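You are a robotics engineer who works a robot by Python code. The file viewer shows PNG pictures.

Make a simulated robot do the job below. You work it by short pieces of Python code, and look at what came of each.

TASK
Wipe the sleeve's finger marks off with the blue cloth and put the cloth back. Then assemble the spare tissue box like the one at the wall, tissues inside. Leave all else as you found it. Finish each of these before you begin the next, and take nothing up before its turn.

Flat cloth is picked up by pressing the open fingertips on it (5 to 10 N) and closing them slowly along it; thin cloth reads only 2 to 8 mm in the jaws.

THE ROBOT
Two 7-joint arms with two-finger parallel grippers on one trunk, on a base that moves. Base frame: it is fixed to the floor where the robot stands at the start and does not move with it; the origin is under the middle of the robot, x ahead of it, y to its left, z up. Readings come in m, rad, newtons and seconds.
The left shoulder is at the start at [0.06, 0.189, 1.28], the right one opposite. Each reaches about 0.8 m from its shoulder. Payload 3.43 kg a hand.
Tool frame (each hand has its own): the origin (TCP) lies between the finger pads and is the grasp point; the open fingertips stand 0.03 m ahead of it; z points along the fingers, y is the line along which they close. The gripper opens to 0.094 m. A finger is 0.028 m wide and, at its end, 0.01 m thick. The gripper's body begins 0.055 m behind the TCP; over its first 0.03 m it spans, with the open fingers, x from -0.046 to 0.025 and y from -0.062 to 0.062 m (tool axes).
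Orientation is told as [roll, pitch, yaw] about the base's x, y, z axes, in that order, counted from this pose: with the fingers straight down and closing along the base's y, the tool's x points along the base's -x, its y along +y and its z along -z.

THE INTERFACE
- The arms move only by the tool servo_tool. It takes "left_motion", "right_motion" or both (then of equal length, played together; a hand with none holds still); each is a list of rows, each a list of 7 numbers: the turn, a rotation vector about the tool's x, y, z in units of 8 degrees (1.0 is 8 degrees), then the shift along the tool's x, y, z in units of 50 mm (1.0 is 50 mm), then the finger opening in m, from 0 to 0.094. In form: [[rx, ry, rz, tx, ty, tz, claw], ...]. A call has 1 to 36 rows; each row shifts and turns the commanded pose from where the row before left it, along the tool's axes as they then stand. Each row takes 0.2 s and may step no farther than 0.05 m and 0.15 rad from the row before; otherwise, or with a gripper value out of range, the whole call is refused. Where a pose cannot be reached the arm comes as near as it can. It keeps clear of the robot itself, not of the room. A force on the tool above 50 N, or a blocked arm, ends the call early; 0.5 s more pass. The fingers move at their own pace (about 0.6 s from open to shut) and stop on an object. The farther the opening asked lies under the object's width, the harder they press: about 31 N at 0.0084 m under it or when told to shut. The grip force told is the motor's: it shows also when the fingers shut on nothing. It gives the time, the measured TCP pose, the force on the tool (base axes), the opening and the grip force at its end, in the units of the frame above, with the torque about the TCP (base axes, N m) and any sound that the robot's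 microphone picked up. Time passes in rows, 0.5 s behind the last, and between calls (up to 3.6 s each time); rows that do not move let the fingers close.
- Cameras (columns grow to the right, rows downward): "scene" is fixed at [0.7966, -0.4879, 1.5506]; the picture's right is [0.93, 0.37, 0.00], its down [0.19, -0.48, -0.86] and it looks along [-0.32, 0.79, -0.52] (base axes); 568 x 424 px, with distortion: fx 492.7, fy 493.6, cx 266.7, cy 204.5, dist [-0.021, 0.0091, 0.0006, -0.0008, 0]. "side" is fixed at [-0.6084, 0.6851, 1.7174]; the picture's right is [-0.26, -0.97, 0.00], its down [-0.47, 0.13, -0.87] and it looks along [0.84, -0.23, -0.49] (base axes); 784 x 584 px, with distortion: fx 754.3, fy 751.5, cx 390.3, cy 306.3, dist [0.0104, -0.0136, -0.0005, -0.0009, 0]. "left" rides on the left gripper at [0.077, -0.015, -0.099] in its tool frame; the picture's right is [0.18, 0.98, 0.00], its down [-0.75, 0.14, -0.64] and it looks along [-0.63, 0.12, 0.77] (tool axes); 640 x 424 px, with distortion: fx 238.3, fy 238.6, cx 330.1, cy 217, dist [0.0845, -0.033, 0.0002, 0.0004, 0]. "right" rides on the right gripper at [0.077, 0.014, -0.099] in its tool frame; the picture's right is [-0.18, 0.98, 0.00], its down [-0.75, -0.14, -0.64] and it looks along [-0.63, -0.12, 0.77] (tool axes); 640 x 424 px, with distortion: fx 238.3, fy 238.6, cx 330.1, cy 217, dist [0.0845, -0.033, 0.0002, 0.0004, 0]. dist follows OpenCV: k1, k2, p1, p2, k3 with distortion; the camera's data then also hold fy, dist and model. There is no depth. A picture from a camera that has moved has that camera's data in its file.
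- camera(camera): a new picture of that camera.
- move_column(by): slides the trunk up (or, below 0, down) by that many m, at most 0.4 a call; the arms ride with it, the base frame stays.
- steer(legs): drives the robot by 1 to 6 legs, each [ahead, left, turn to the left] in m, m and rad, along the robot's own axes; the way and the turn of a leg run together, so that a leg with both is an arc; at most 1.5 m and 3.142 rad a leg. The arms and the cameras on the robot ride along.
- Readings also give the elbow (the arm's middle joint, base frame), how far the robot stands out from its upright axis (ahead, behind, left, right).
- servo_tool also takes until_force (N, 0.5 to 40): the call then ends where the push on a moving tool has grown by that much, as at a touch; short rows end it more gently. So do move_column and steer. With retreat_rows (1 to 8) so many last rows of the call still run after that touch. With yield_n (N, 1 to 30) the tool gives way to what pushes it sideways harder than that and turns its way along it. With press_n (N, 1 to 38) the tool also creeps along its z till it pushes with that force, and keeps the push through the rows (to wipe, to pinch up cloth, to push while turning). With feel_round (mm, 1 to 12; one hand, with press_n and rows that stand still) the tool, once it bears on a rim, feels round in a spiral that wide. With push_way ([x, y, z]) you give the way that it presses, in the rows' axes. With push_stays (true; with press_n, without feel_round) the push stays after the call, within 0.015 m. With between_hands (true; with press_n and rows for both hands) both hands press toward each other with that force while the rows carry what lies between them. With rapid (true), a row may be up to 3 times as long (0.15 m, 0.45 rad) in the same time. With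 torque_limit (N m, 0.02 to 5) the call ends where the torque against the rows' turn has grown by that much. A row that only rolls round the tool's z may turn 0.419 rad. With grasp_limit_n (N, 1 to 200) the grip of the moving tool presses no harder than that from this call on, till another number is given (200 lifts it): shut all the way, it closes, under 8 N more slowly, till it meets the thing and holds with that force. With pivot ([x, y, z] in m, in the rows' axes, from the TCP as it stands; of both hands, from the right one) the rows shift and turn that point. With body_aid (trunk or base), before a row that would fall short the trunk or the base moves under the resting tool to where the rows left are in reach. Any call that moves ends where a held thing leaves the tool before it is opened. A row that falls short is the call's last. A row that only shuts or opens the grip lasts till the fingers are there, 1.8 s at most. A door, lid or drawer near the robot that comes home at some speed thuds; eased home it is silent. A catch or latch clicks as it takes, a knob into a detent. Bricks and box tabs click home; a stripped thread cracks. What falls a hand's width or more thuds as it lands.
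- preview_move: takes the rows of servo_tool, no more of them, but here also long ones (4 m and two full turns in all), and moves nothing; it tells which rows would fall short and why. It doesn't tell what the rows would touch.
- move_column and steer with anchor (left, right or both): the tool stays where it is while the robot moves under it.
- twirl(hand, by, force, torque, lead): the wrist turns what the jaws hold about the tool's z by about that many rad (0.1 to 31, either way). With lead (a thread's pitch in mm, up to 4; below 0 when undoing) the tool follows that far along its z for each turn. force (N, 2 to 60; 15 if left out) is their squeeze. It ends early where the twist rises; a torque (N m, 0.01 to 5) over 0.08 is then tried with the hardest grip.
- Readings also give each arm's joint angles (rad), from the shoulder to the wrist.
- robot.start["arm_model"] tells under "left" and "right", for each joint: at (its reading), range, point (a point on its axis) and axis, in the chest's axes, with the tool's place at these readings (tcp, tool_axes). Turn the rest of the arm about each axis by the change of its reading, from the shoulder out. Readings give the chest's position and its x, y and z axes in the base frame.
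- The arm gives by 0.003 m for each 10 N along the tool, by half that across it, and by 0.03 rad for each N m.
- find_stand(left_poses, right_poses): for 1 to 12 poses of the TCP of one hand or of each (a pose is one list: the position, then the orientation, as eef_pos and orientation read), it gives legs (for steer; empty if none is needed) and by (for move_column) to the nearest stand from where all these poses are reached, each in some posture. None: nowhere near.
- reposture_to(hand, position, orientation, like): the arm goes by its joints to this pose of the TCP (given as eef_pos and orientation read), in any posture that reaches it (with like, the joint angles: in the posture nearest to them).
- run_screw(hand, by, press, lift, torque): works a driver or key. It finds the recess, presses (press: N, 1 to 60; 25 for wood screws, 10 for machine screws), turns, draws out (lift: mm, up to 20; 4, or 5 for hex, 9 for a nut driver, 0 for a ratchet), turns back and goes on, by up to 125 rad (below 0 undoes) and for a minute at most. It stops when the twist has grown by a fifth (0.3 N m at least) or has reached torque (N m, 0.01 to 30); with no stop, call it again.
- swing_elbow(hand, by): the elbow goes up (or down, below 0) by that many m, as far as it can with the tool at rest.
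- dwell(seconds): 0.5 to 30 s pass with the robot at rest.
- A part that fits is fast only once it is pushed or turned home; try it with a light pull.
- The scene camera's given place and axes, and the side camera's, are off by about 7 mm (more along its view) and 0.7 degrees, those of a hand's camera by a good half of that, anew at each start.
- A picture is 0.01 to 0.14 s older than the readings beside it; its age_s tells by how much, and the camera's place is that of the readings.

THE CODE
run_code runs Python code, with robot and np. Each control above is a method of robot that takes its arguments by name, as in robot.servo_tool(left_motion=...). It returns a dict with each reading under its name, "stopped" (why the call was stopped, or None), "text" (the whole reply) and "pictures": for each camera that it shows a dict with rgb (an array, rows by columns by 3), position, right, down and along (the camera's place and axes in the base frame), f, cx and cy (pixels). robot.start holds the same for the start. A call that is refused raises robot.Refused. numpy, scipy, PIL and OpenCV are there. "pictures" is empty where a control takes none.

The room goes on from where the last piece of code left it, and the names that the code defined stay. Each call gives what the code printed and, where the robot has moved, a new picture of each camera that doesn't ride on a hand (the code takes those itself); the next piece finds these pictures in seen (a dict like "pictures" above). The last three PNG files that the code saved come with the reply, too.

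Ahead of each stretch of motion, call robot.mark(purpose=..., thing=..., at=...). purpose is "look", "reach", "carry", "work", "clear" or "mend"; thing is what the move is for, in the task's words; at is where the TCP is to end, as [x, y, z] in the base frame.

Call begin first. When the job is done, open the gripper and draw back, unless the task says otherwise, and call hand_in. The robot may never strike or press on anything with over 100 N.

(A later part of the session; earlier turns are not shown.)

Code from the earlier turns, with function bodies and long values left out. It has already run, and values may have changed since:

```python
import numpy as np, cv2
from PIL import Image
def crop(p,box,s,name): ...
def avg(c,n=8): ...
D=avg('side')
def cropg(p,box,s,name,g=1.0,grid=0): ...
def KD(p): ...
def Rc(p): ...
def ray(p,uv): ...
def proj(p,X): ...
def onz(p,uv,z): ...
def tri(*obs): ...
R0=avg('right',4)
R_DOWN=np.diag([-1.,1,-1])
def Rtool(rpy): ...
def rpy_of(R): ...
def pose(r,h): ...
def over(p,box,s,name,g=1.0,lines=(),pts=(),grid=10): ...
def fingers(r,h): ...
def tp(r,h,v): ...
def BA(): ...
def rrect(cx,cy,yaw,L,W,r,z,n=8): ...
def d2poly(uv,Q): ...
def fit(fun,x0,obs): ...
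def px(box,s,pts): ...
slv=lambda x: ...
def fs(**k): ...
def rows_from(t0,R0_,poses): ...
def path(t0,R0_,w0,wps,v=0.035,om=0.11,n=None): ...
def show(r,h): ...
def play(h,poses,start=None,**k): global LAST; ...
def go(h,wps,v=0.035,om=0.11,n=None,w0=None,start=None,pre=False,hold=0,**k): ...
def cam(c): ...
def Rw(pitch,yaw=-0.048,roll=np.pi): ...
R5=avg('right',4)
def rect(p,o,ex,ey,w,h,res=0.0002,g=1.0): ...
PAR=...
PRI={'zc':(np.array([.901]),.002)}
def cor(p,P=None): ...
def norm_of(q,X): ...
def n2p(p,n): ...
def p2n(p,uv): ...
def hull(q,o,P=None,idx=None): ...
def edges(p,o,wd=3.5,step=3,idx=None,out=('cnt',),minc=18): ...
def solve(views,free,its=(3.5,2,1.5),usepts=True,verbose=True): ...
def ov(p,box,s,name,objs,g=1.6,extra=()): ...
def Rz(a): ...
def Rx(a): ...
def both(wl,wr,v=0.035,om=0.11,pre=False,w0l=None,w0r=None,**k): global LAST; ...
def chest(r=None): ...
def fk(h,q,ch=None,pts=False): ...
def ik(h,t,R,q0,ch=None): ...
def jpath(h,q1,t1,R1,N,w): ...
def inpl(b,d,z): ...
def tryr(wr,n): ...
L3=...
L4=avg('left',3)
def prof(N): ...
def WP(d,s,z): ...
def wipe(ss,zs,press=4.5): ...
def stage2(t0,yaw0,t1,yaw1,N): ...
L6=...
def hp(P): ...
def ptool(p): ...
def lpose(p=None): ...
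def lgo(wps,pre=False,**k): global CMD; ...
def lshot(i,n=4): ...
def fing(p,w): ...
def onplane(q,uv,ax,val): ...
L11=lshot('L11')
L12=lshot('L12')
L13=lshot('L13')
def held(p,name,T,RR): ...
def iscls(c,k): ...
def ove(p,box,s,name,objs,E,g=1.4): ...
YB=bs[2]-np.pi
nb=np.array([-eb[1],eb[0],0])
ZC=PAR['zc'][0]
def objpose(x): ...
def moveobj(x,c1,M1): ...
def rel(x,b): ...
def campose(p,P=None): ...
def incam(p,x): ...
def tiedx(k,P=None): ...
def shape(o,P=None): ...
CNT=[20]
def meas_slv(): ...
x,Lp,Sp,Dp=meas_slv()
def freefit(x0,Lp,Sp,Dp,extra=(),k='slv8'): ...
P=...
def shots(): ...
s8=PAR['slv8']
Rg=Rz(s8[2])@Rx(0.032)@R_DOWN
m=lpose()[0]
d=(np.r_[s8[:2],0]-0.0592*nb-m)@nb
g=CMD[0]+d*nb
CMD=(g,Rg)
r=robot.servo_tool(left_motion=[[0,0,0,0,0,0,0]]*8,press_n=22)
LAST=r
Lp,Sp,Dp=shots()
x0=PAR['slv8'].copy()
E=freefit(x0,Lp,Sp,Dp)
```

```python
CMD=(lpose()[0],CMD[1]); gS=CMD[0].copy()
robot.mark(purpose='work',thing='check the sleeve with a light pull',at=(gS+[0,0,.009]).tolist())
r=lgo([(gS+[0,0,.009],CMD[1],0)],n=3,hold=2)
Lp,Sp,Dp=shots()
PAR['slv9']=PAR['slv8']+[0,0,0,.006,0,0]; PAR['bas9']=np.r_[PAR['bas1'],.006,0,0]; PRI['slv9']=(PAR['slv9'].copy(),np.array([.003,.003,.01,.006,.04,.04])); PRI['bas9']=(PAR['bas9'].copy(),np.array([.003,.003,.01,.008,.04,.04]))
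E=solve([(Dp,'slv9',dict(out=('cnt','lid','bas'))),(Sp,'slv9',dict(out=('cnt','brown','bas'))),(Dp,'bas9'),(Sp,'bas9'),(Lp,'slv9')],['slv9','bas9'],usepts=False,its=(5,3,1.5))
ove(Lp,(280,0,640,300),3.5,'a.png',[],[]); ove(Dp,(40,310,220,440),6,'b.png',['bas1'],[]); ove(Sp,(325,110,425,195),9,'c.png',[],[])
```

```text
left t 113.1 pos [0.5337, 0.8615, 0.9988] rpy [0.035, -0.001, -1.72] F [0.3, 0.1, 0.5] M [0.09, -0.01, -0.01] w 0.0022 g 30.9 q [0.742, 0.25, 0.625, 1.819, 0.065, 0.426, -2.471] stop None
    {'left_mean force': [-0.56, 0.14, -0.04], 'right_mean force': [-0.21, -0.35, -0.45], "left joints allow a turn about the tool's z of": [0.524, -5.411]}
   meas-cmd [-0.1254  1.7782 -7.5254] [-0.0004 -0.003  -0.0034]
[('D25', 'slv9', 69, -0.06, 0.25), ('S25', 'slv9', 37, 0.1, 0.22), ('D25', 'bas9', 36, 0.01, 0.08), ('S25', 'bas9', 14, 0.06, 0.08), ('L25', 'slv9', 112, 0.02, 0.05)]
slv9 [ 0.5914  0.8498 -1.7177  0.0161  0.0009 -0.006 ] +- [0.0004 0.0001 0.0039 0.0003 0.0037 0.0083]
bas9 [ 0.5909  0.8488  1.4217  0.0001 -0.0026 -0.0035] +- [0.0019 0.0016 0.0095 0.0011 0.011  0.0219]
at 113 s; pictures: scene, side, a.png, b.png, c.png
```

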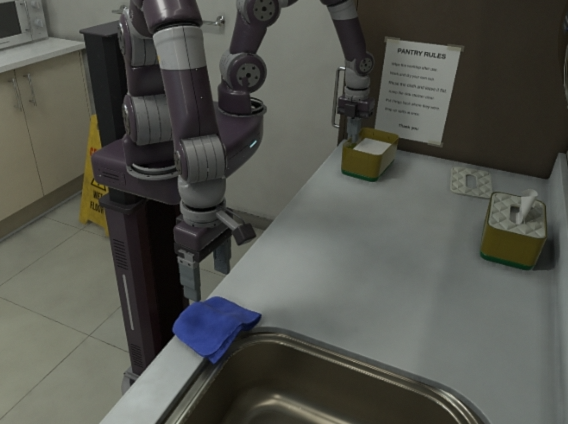

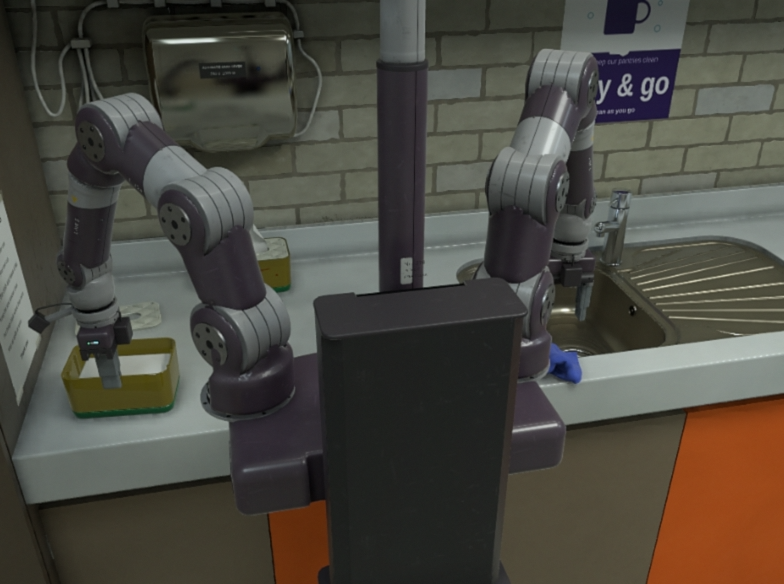

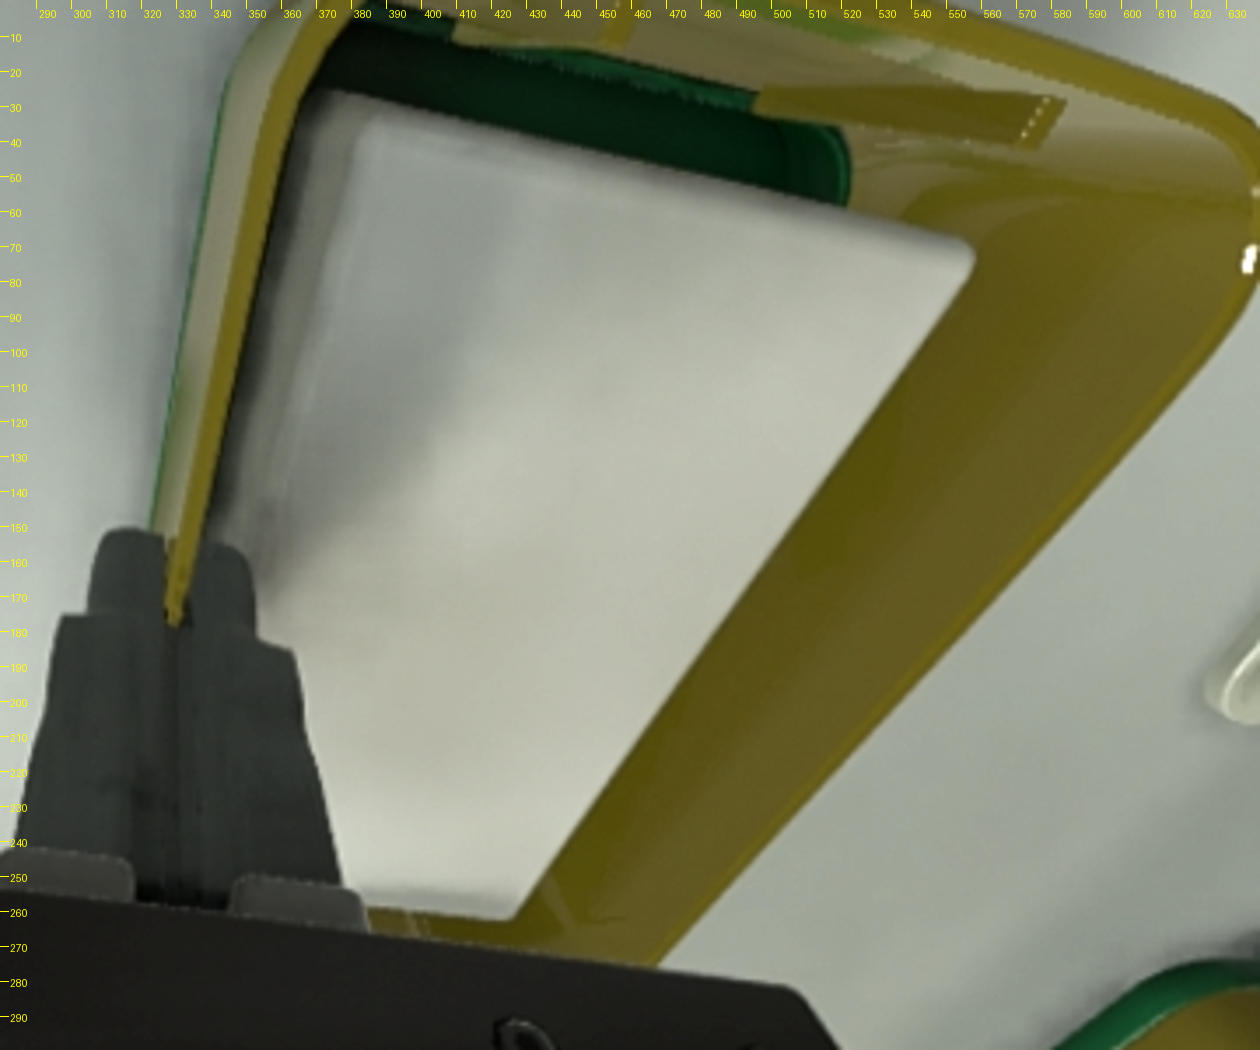

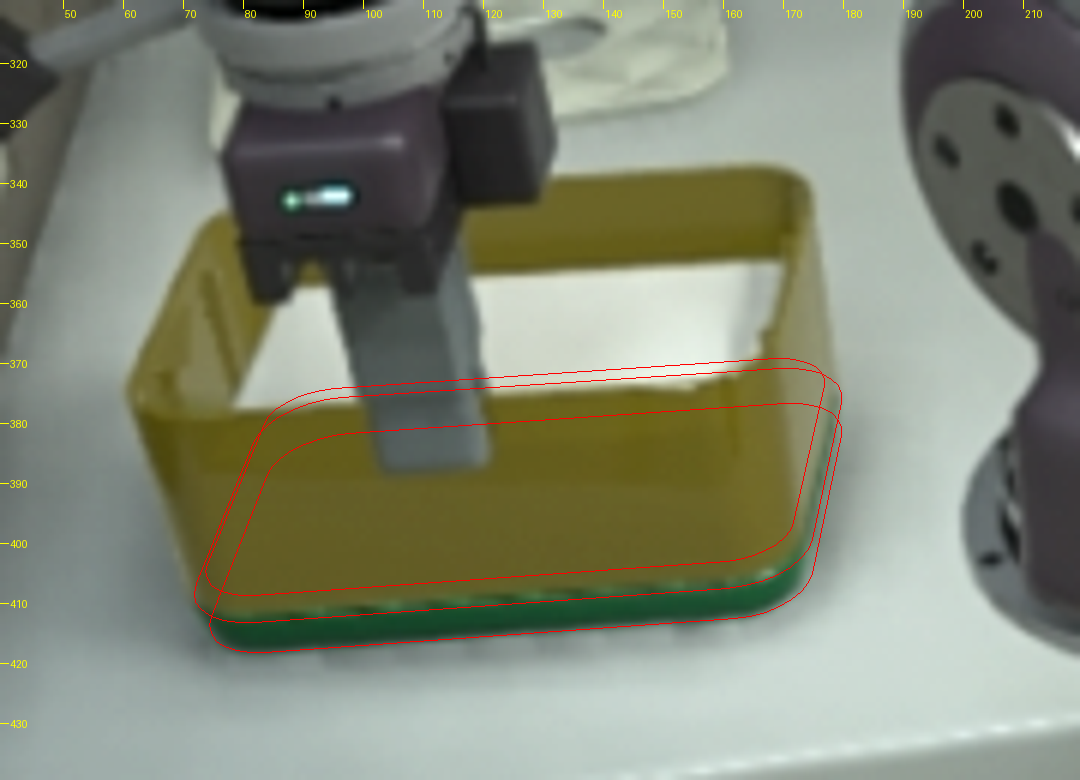

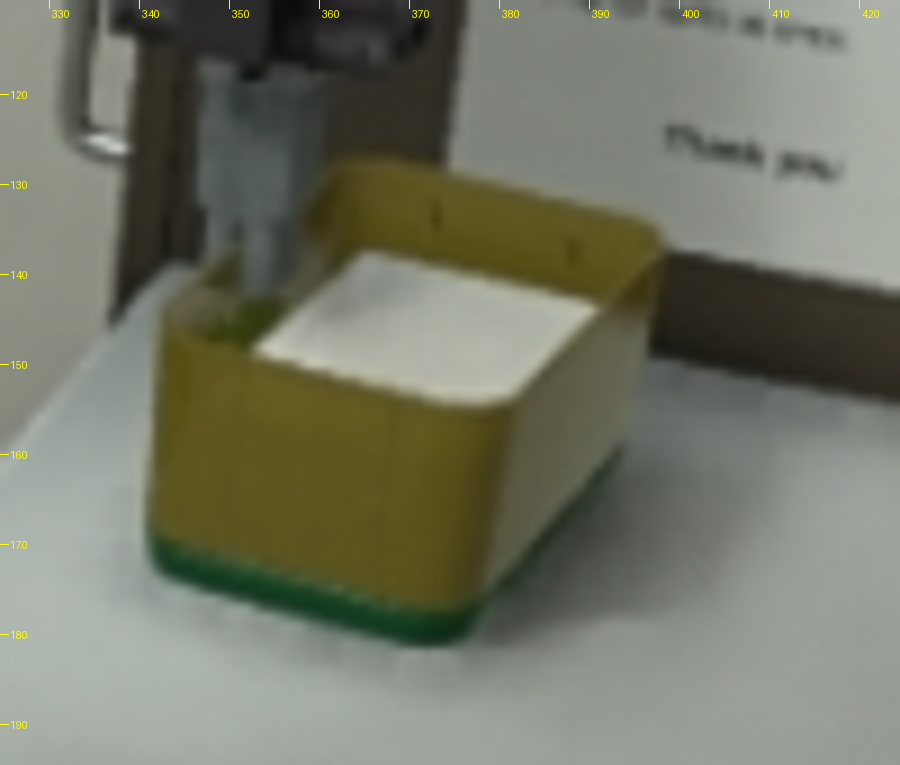

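```python
CMD=(lpose()[0],CMD[1]); gS=CMD[0].copy(); La=Lp
r=lgo([(gS+[0,0,.007],CMD[1],0)],n=2,hold=2)
Lp,Sp,Dp=shots()
PAR['slv9']=PAR['slv9']+[0,0,0,.006,0,0]; PAR['bas9']=np.r_[PAR['bas9'][:3],.006,0,0]; PRI['slv9']=(PAR['slv9'].copy(),np.array([.003,.003,.01,.006,.04,.04])); PRI['bas9']=(PAR['bas9'].copy(),np.array([.003,.003,.01,.008,.04,.04]))
E=solve([(Dp,'slv9',dict(out=('cnt','lid','bas'))),(Sp,'slv9',dict(out=('cnt','brown','bas'))),(Dp,'bas9'),(Sp,'bas9'),(Lp,'slv9')],['slv9','bas9'],usepts=False,its=(5,3,1.5))
ove(Lp,(280,0,640,300),3.5,'a.png',[],[]); ove(Dp,(40,310,220,440),6,'b.png',['bas1'],[]); ove(Sp,(325,110,425,195),9,'c.png',[],[])
```

```text
left t 114.2 pos [0.5344, 0.8631, 1.0055] rpy [0.028, 0.0, -1.718] F [0.2, -0.4, -2.5] M [0.03, 0.15, -0.02] w 0.0022 g 30.8 q [0.74, 0.234, 0.614, 1.826, 0.054, 0.449, -2.459] stop None
    {'left_mean force': [-0.21, -0.19, -2.39], 'right_mean force': [-0.25, 0.01, -0.03], "left joints allow a turn about the tool's z of": [0.524, -5.411]}
   meas-cmd [ 0.7458  0.9065 -0.3957] [-0.0003  0.0034 -0.0024]
[('D26', 'slv9', 74, -0.11, 0.28), ('S26', 'slv9', 35, 0.31, 0.37), ('D26', 'bas9', 16, -0.01, 0.22), ('S26', 'bas9', 8, -0.02, 0.13), ('L26', 'slv9', 113, 0.02, 0.04)]
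slv9 [ 0.5914  0.8499 -1.7177  0.0219 -0.0007  0.0044] +- [0.0004 0.0001 0.0041 0.0004 0.0037 0.0074]
bas9 [ 0.5905  0.8525  1.4198  0.0015 -0.0061 -0.0022] +- [0.0021 0.0015 0.0098 0.0016 0.0217 0.0282]
at 114 s; pictures: scene, side, a.png, b.png, c.png
```

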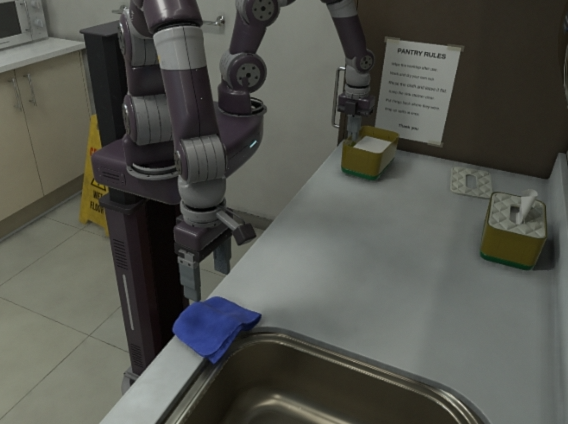

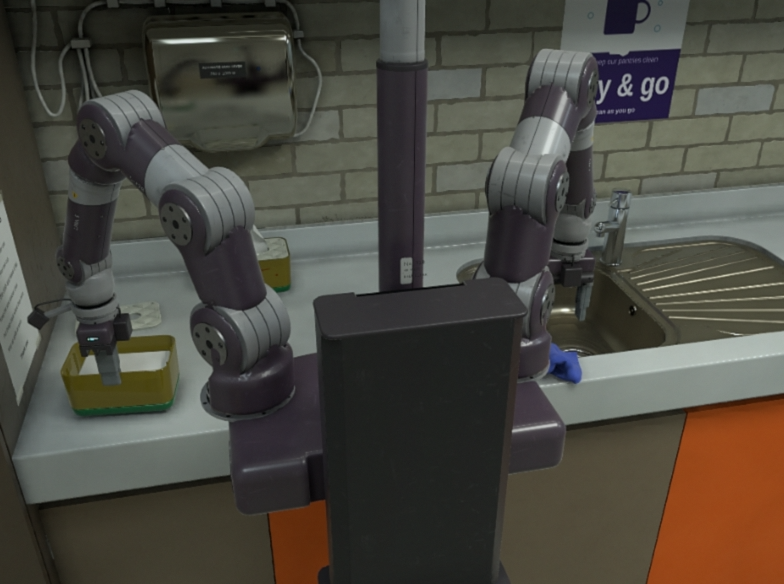

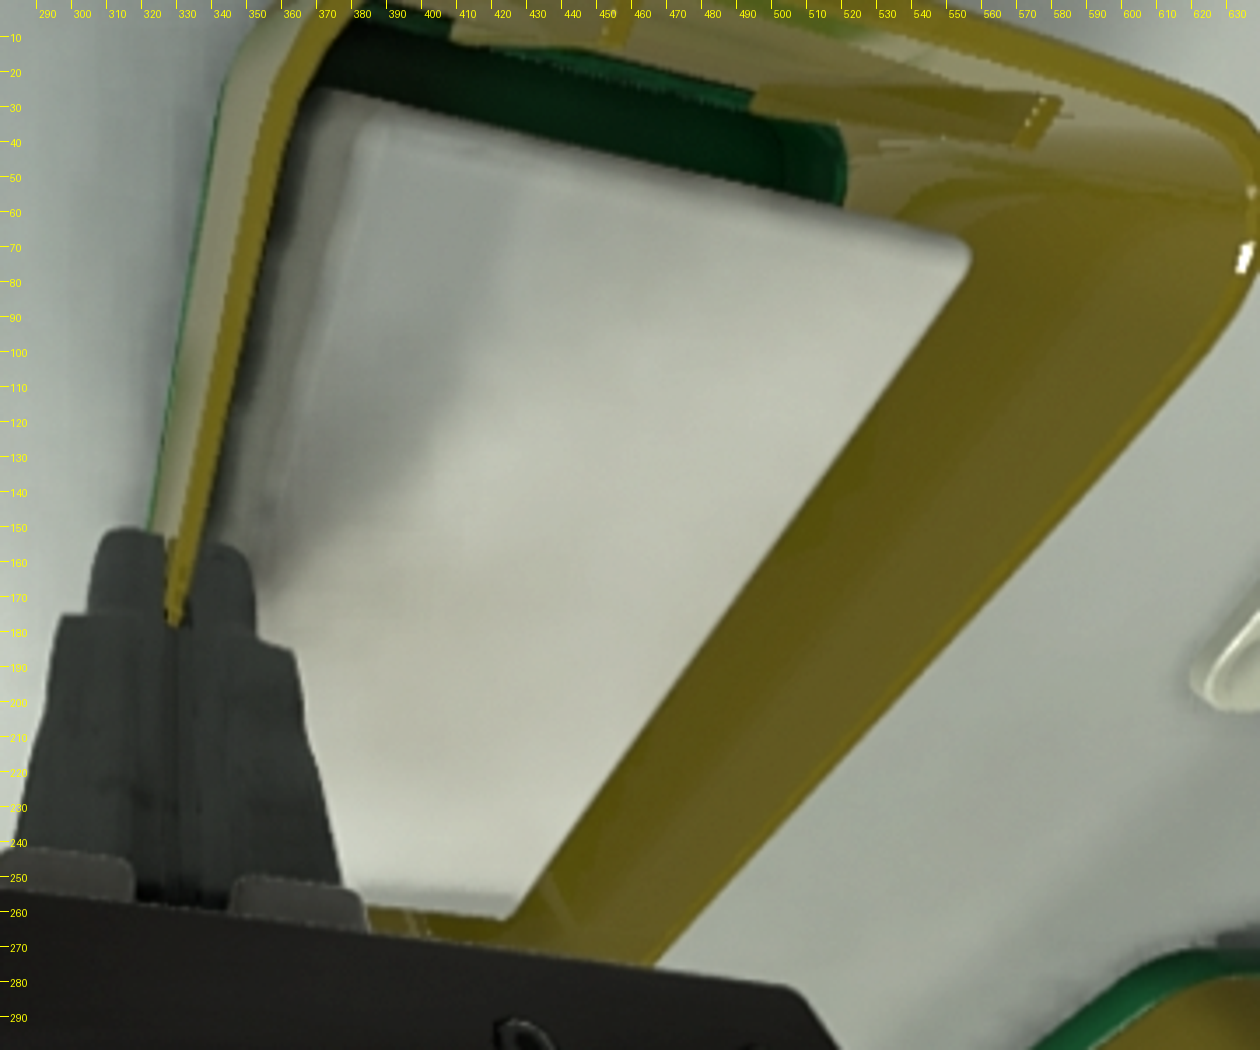

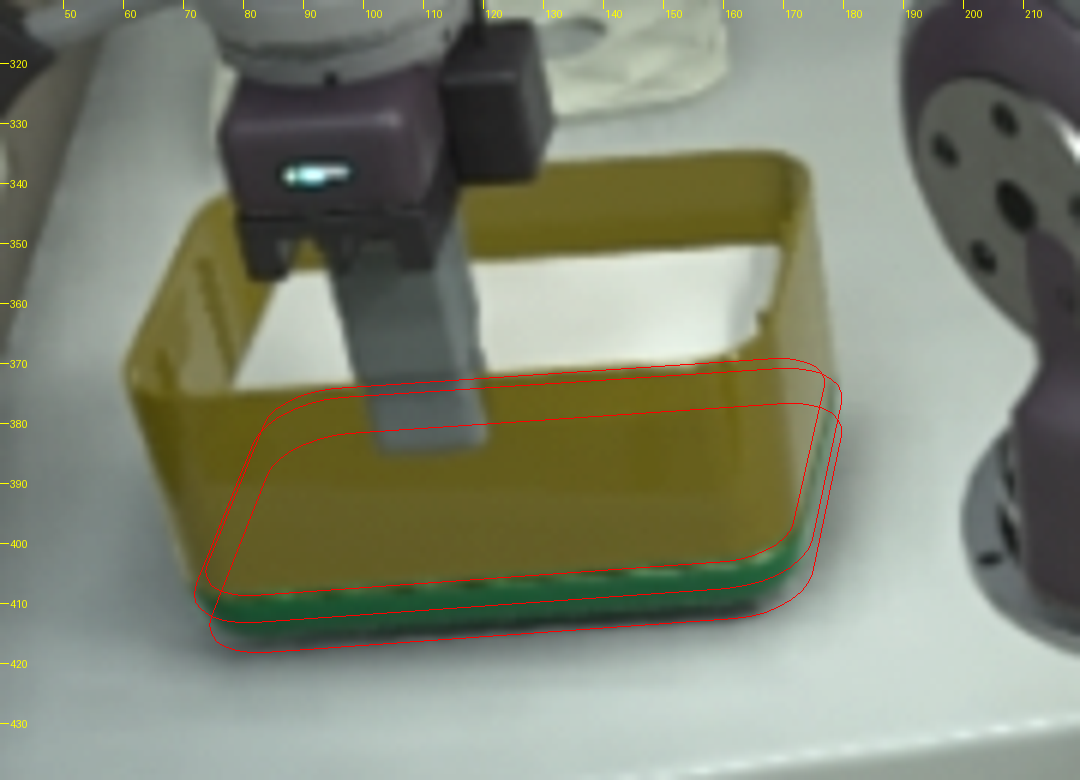

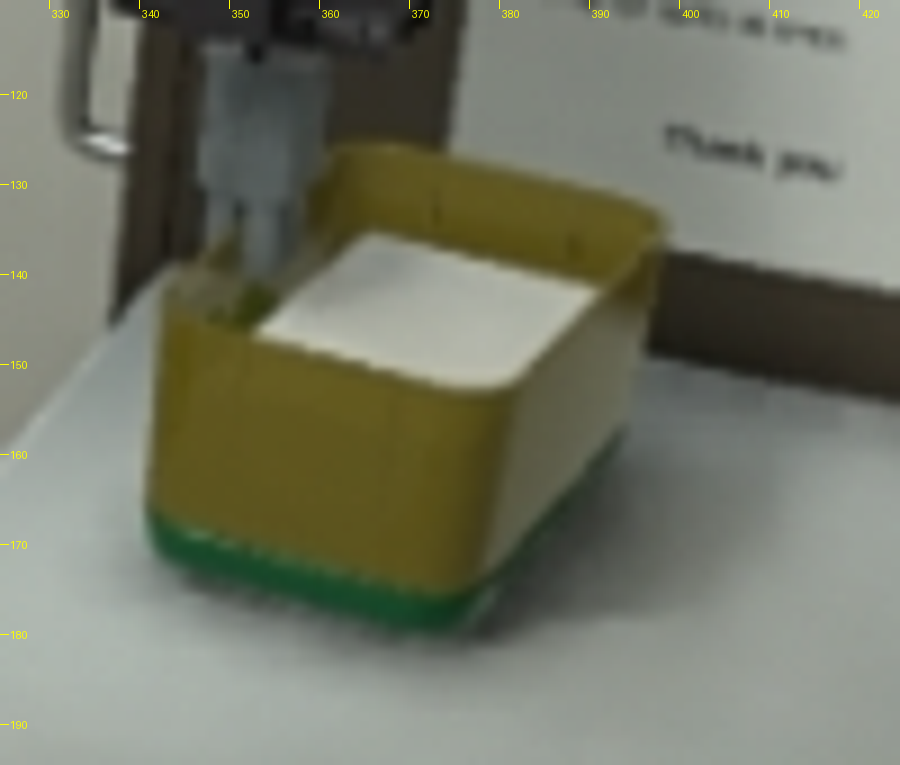

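```python
r=lgo([(gS+[0,0,-.0005],CMD[1],0)],n=3)
robot.mark(purpose='clear',thing='sleeve',at=(gS+[0,0,.06]).tolist())
g,Rg=CMD
P=[(g,Rg,.016)]*2+path(g,Rg,.016,[(g+[0,0,.035],Rg,.016),(g+[0.03,0,.075],Rtool([0,0,-1.6]),.016)],v=0.025)
r=play('left',P,CMD); CMD=(P[-1][0],P[-1][1])
Lq,Sq,Dq=shots()
ims=[]
for p,box,s in [(R5,(0,70,140,205),6),(L3,(460,230,610,305),6),(L13,(570,90,640,200),6)]:
    ov(p,box,s,'t.png',[],g=1.5); ims.append(Image.open('t.png').copy())
W=Image.new('RGB',(1750,1120)); W.paste(ims[0],(0,0)); W.paste(ims[1],(845,0)); W.paste(ims[2],(845,455)); W.save('a.png')
ov(Lq,(0,0,640,424),2,'b.png',[],g=1.5); ov(L4,(500,260,640,350),9,'c.png',[],g=1.5)
```

```text
left t 115.2 pos [0.5339, 0.8604, 0.9989] rpy [0.035, 0.0, -1.717] F [-1.3, 0.2, -0.3] M [-0.01, -0.02, 0.02] w 0.0022 g 30.7 q [0.74, 0.248, 0.627, 1.82, 0.065, 0.424, -2.47] stop None
    {"left joints allow a turn about the tool's z of": [0.524, -5.411]}
   meas-cmd [ 0.22   -0.7096 -0.0473] [-0.0006 -0.0031 -0.001 ]
left t 117.5 pos [0.5629, 0.8589, 1.0742] rpy [-0.001, 0.0, -1.598] F [-0.2, 0.9, 0.3] M [-0.02, 0.0, -0.02] w 0.0162 g 0.0 q [0.674, 0.192, 0.483, 1.759, 0.002, 0.705, -2.227] stop None
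    {"left joints allow a turn about the tool's z of": [0.698, -5.236]}
at 117 s; pictures: scene, side, a.png, b.png, c.png
```

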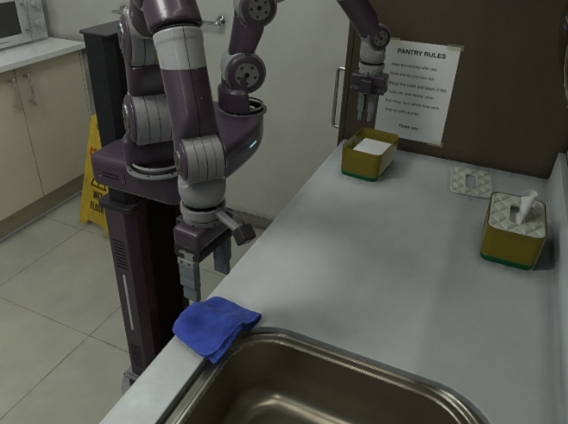

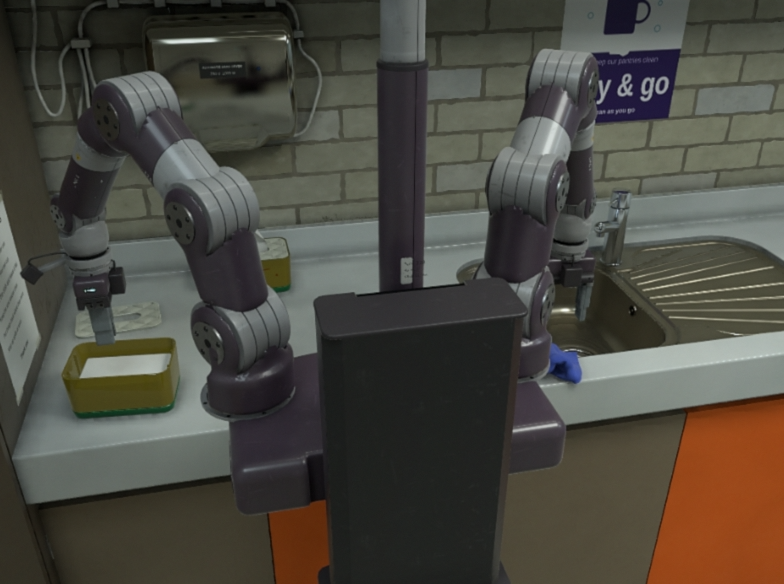

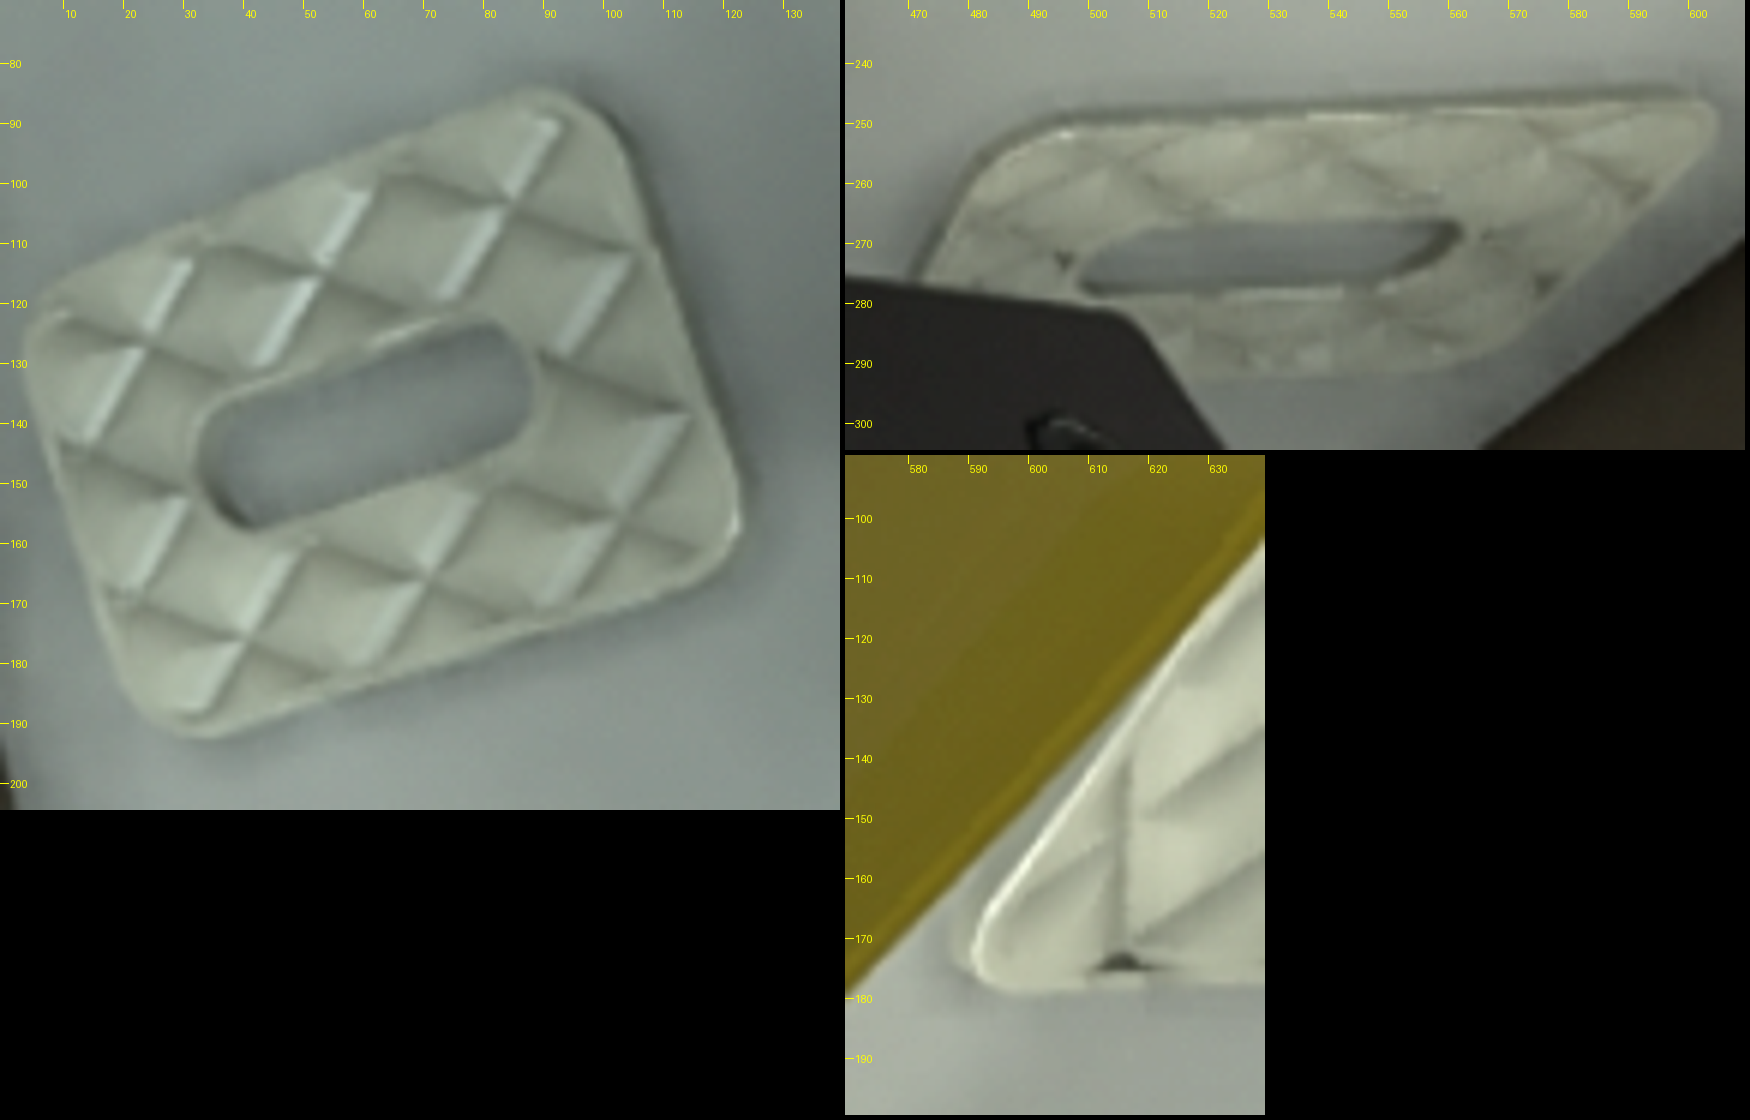

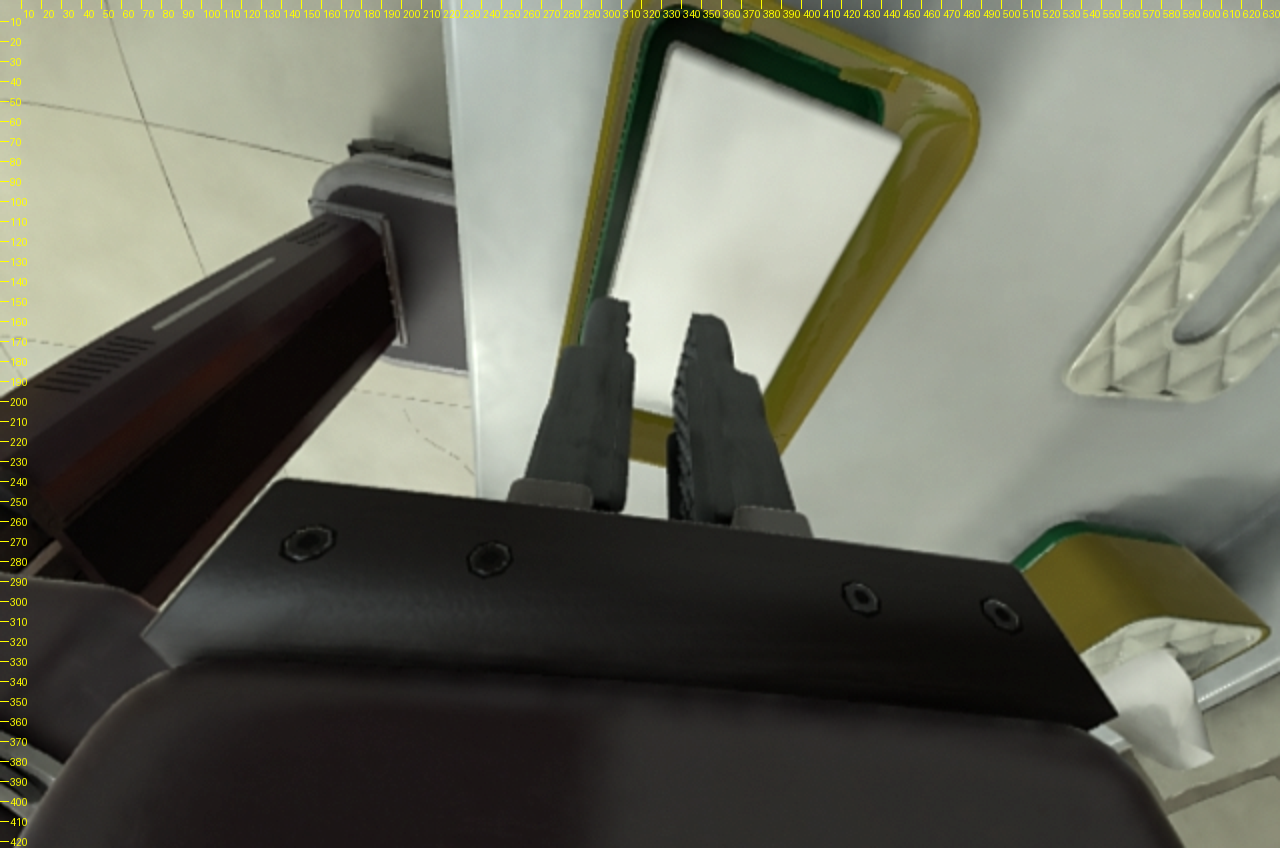

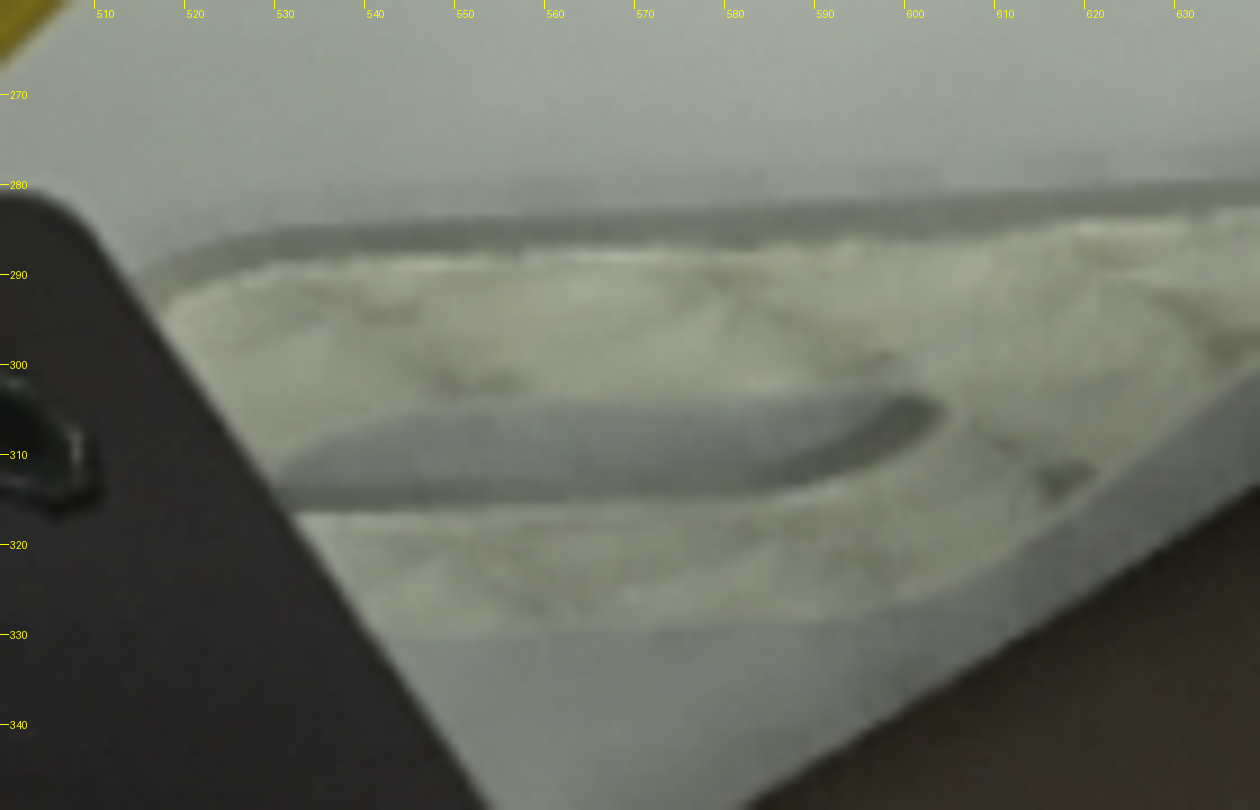

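```python
print('rib top',tri((cor(L6),(428.5,154)),(cor(L11),(511,24)),(cor(L12),(604,39))),'rim',ZC+PAR['slv'][3])
for z in (0.0,.08,.16): print(onz(cor(Lq),(175,72),z)-[.2027,.463,0],onz(cor(Lq),(190,69),z)-[.2027,.463,0],onz(cor(R0),(264,10.5),z),onz(cor(R0),(256,4),z))
PAR['slv10']=np.array([.5915,.8495,-1.7175,.0155]); PRI['slv10']=(PAR['slv10'].copy(),np.array([.003,.003,.02,.001]))
E=solve([(Lq,'slv10'),(Lq,'mod0'),(Dq,'slv10',dict(out=('cnt','lid','bas'))),(Sq,'slv10',dict(out=('cnt','brown','bas')))],['slv10','n'+Lq['id']],usepts=False)
def lidf(x): return [rrect(*x[:6],ZC+x[6]),rrect(*x[:3],x[7],x[8],x[8]/2,ZC+x[6]),rrect(*x[:6],ZC),rrect(*x[:3],x[7],x[8],x[8]/2,ZC)]
bR=(0,70);b3=(460-845/6,230);b4=(500,260)
LOBS=[(R5,0,px(bR,6,[(24,345),(60,285),(300,180),(530,86),(600,125),(680,330),(740,520),(700,582),(450,668),(205,740),(135,700),(70,500)])),
(R5,1,px(bR,6,[(195,450),(240,395),(400,342),(490,320),(535,385),(490,452),(350,500),(255,532)])),
(L3,0,px(b3,6,[(1200,122),(1550,107),(1718,115),(1620,230),(1480,358),(1300,378),(950,225),(1010,150)])),
(L3,2,px(b3,6,[(1200,103),(1550,88),(935,215)])),
(L3,1,px(b3,6,[(1078,283),(1150,226),(1350,219),(1463,232),(1250,292)])),
(L4,0,px(b4,9,[(400,253),(800,240),(1200,208),(600,632),(1100,495)])),(L4,2,px(b4,9,[(400,220),(800,203),(1200,180)])),(L4,1,px(b4,9,[(600,405),(945,410),(550,506)])),(L4,3,px(b4,9,[(550,478)])),
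(D,0,px((60,290),8,[(125,280),(145,188),(400,142),(700,97),(785,103),(805,200),(790,275),(500,328),(200,376),(130,365)]))]
xl=fit(lidf,[.8845,.877,1.64,.171,.112,.019,.004,.092,.029],LOBS)
YL=xl[2]-np.pi; el=np.array([np.cos(YL),np.sin(YL),0]); nl=np.array([-el[1],el[0],0])
OFF=(xl[4]/2+xl[8]/2)/2; GL=np.r_[xl[:2],ZC+.0305]-OFF*nl; RL=Rtool([0,0,YL]); print(GL)
PL=np.r_[PAR['slv10'][:2],ZC+.0857+.03]-OFF*nb
for c,hd,zc_ in [((.175,.70),-1.1,1.205),((.175,.70),-1.1,1.25),((.175,.72),-1.0,1.205),((.18,.71),-1.15,1.205)]:
    ch=(np.r_[c,zc_],Rz(hd)); print(c,hd,zc_,fk('left',np.zeros(7),ch,True)[1])
    print('  ',ik('left',GL,RL,np.array([1.4,1,.2,1,0,.8,-1.8]),ch),ik('left',GL+[0,0,.03],RL,np.array([1.4,1,.2,1,0,.8,-1.8]),ch)[1],ik('left',PL,Rtool([0,0,YB]),np.array([1.7,0,.6,2,0,.4,-2.3]),ch))
```

```text
rib top (array([0.6102, 0.6882, 0.9678]), [array([-0.1, -0.6]), array([ 0.6, -0.8]), array([0.9, 0.2])]) rim 0.9730135275271182
[-0.2442  0.1732  0.    ] [-0.1821  0.195   0.    ] [ 0.2195 -0.1929  0.    ] [ 0.1978 -0.2154  0.    ]
[-0.2036  0.1935  0.08  ] [-0.1457  0.2137  0.08  ] [ 0.2226 -0.1768  0.08  ] [ 0.2023 -0.1977  0.08  ]
[-0.163   0.2137  0.16  ] [-0.1094  0.2324  0.16  ] [ 0.2257 -0.1607  0.16  ] [ 0.2069 -0.1801  0.16  ]
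[('L27', 'slv10', 142, -0.03, 0.07), ('L27', 'mod0', 18, -0.01, 0.08), ('D27', 'slv10', 84, 0.09, 0.21), ('S27', 'slv10', 41, 0.25, 0.26)]
slv10 [ 0.5913  0.8485 -1.7169  0.0158] +- [0.0005 0.0003 0.0024 0.0004]
nL27 [ 0.0001  0.0005 -0.0006  0.0001  0.0011 -0.0002] +- [0.0015 0.0013 0.0014 0.0006 0.0005 0.0004]
[0.8836 0.8753 1.636  0.1705 0.1111 0.0206 0.0055 0.0938 0.0298] rms 0.6024786136244412
[0.8484 0.873  0.9333]
(0.175, 0.7) -1.1 1.205 [0.3682 0.7326 1.2057]
   (array([ 1.3845,  0.9589,  0.297 ,  1.1423, -0.0014,  0.7449, -1.789 ]), np.float64(0.00015266017887018138)) 0.00016780454347048373 (array([ 1.6713, -0.073 ,  0.7084,  2.2051, -0.0048,  0.3022, -2.284 ]), np.float64(0.00014788456843633311))
(0.175, 0.7) -1.1 1.25 [0.3682 0.7326 1.2507]
   (array([ 1.3845,  1.067 ,  0.3077,  1.0783, -0.0015,  0.6901, -1.789 ]), np.float64(0.00011395911872498175)) 0.000141823125318789 (array([ 1.6716,  0.0462,  0.8188,  2.1325, -0.0099,  0.1453, -2.279 ]), np.float64(0.0002247057519661565))
(0.175, 0.72) -1.0 1.205 [0.364  0.7718 1.2057]
   (array([ 1.2061,  0.9382,  0.3103,  1.1686, -0.0009,  0.7261, -1.711 ]), np.float64(0.00020509316856082824)) 0.00021668908600820444 (array([ 1.4023, -0.1099,  0.7193,  2.255 , -0.0037,  0.2786, -2.116 ]), np.float64(0.0004389717372603498))
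(0.18, 0.71) -1.15 1.205 [0.3746 0.733  1.2057]
   (array([ 1.4375,  0.935 ,  0.3122,  1.1726, -0.0015,  0.7232, -1.7919]), np.float64(0.0001904348903880896)) 0.00020385046028424135 (array([ 1.736 , -0.087 ,  0.7124,  2.2241, -0.0052,  0.2931, -2.2982]), np.float64(0.0001575825893197119))
at 117 s; pictures: none, as the robot has not moved
```

```python
def leg(tx,ty,th):
    x,y,h=LAST['robot x, y, heading']; dth=th-h; d=Rz(-h)[:2,:2]@[tx-x,ty-y]
    V=np.array([[np.sin(dth),-(1-np.cos(dth))],[1-np.cos(dth),np.sin(dth)]])/dth
    return [*map(float,np.linalg.solve(V,d)),float(dth)]
lg=leg(.170,.69,-1.05); print(lg)
robot.mark(purpose='reach',thing='lid of the tissue box',at=GL.tolist())
r=robot.steer(legs=[lg],anchor='left'); LAST=r; print(r['text'])
```

```text
[-0.1525535973273415, 0.1844596456127981, -1.004]
clock: 126.0
left_eef_pos: [0.5611, 0.8587, 1.0739]
left_orientation: [0.002, 0.003, -1.604]
left_ft_force: [-0.6, -0.3, -1.0]
left_moment: [-0.01, -0.04, 0.03]
left_width: 0.0162
left_grip_force: 0.0
left_joint angles: [1.62, -0.178, 0.578, 2.201, -0.005, 0.538, -2.169]
left_elbow: [0.4179, 0.7664, 1.4922]
right_eef_pos: [-0.0179, 0.2455, 1.0402]
right_orientation: [-0.006, 0.005, 1.992]
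right_ft_force: [0.2, 0.0, 0.0]
right_moment: [0.01, 0.01, 0.03]
right_width: 0.0717
right_grip_force: 0.0
right_joint angles: [0.702, 0.176, 0.445, 2.044, 0.016, 0.476, 2.527]
right_elbow: [0.0121, 0.3962, 1.4692]
trunk travel left (down, up): [-0.776, 0.214]
robot x, y, heading: [0.1739, 0.6904, -1.053]
stands out: [0.395, 0.263, 0.478, 0.439]
chest position: [0.1691, 0.6898, 1.2037]
chest axes: [[0.4974, -0.8675, -0.0002], [0.8675, 0.4974, 0.0002], [-0.0001, -0.0003, 1.0]]
at 126 s; pictures: scene, side
```

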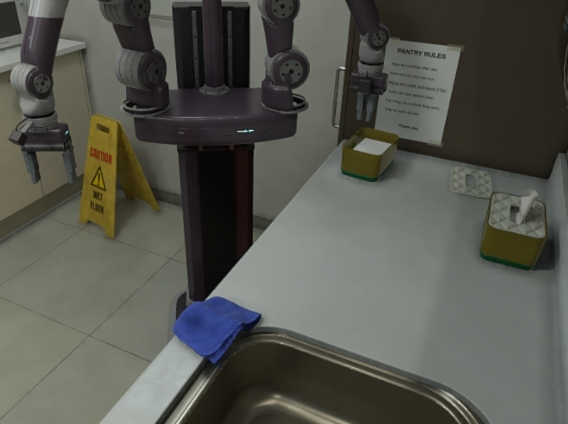

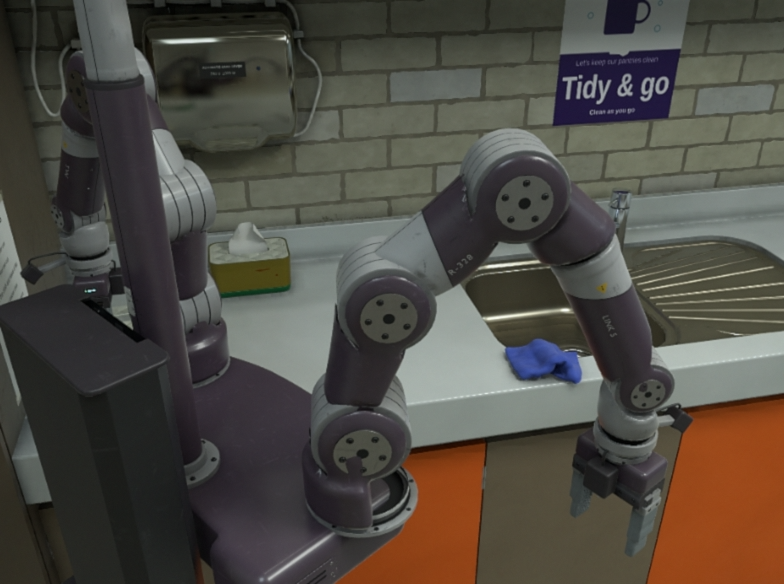

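```python
CMD=lpose(); pp=cam('left'); print(ptool(pp)[0]-pose(LAST,'left')[0])
w1=[(np.array([.74,.866,1.06]),RL,.056),(GL+[0,0,.06],RL,.056)]
lgo(w1+[(GL,RL,.056)],pre=True)
r=lgo(w1,w0=.016)
La,Sa,Da=shots()
over(cor(La),(0,0,640,424),2,'a.png',1.4,lidf(xl)+fing(La,.056)); ov(La,(250,0,550,260),4.5,'b.png',[],g=1.4)
```

```text
[-0.0008  0.001   0.001 ]
13 every row is in reach
left t 128.7 pos [0.8497, 0.8727, 0.9912] rpy [-0.001, -0.001, -1.504] F [-0.4, 1.2, -0.4] M [0.02, -0.04, -0.01] w 0.0572 g 0.1 q [1.332, 0.836, 0.314, 1.117, -0.002, 0.876, -1.785] stop None
    {"left joints allow a turn about the tool's z of": [1.222, -4.712]}
   meas-cmd [ 0.7239  1.1431 -1.1203] [0.0001 0.0021 0.001 ]
at 129 s; pictures: scene, side, a.png, b.png
```

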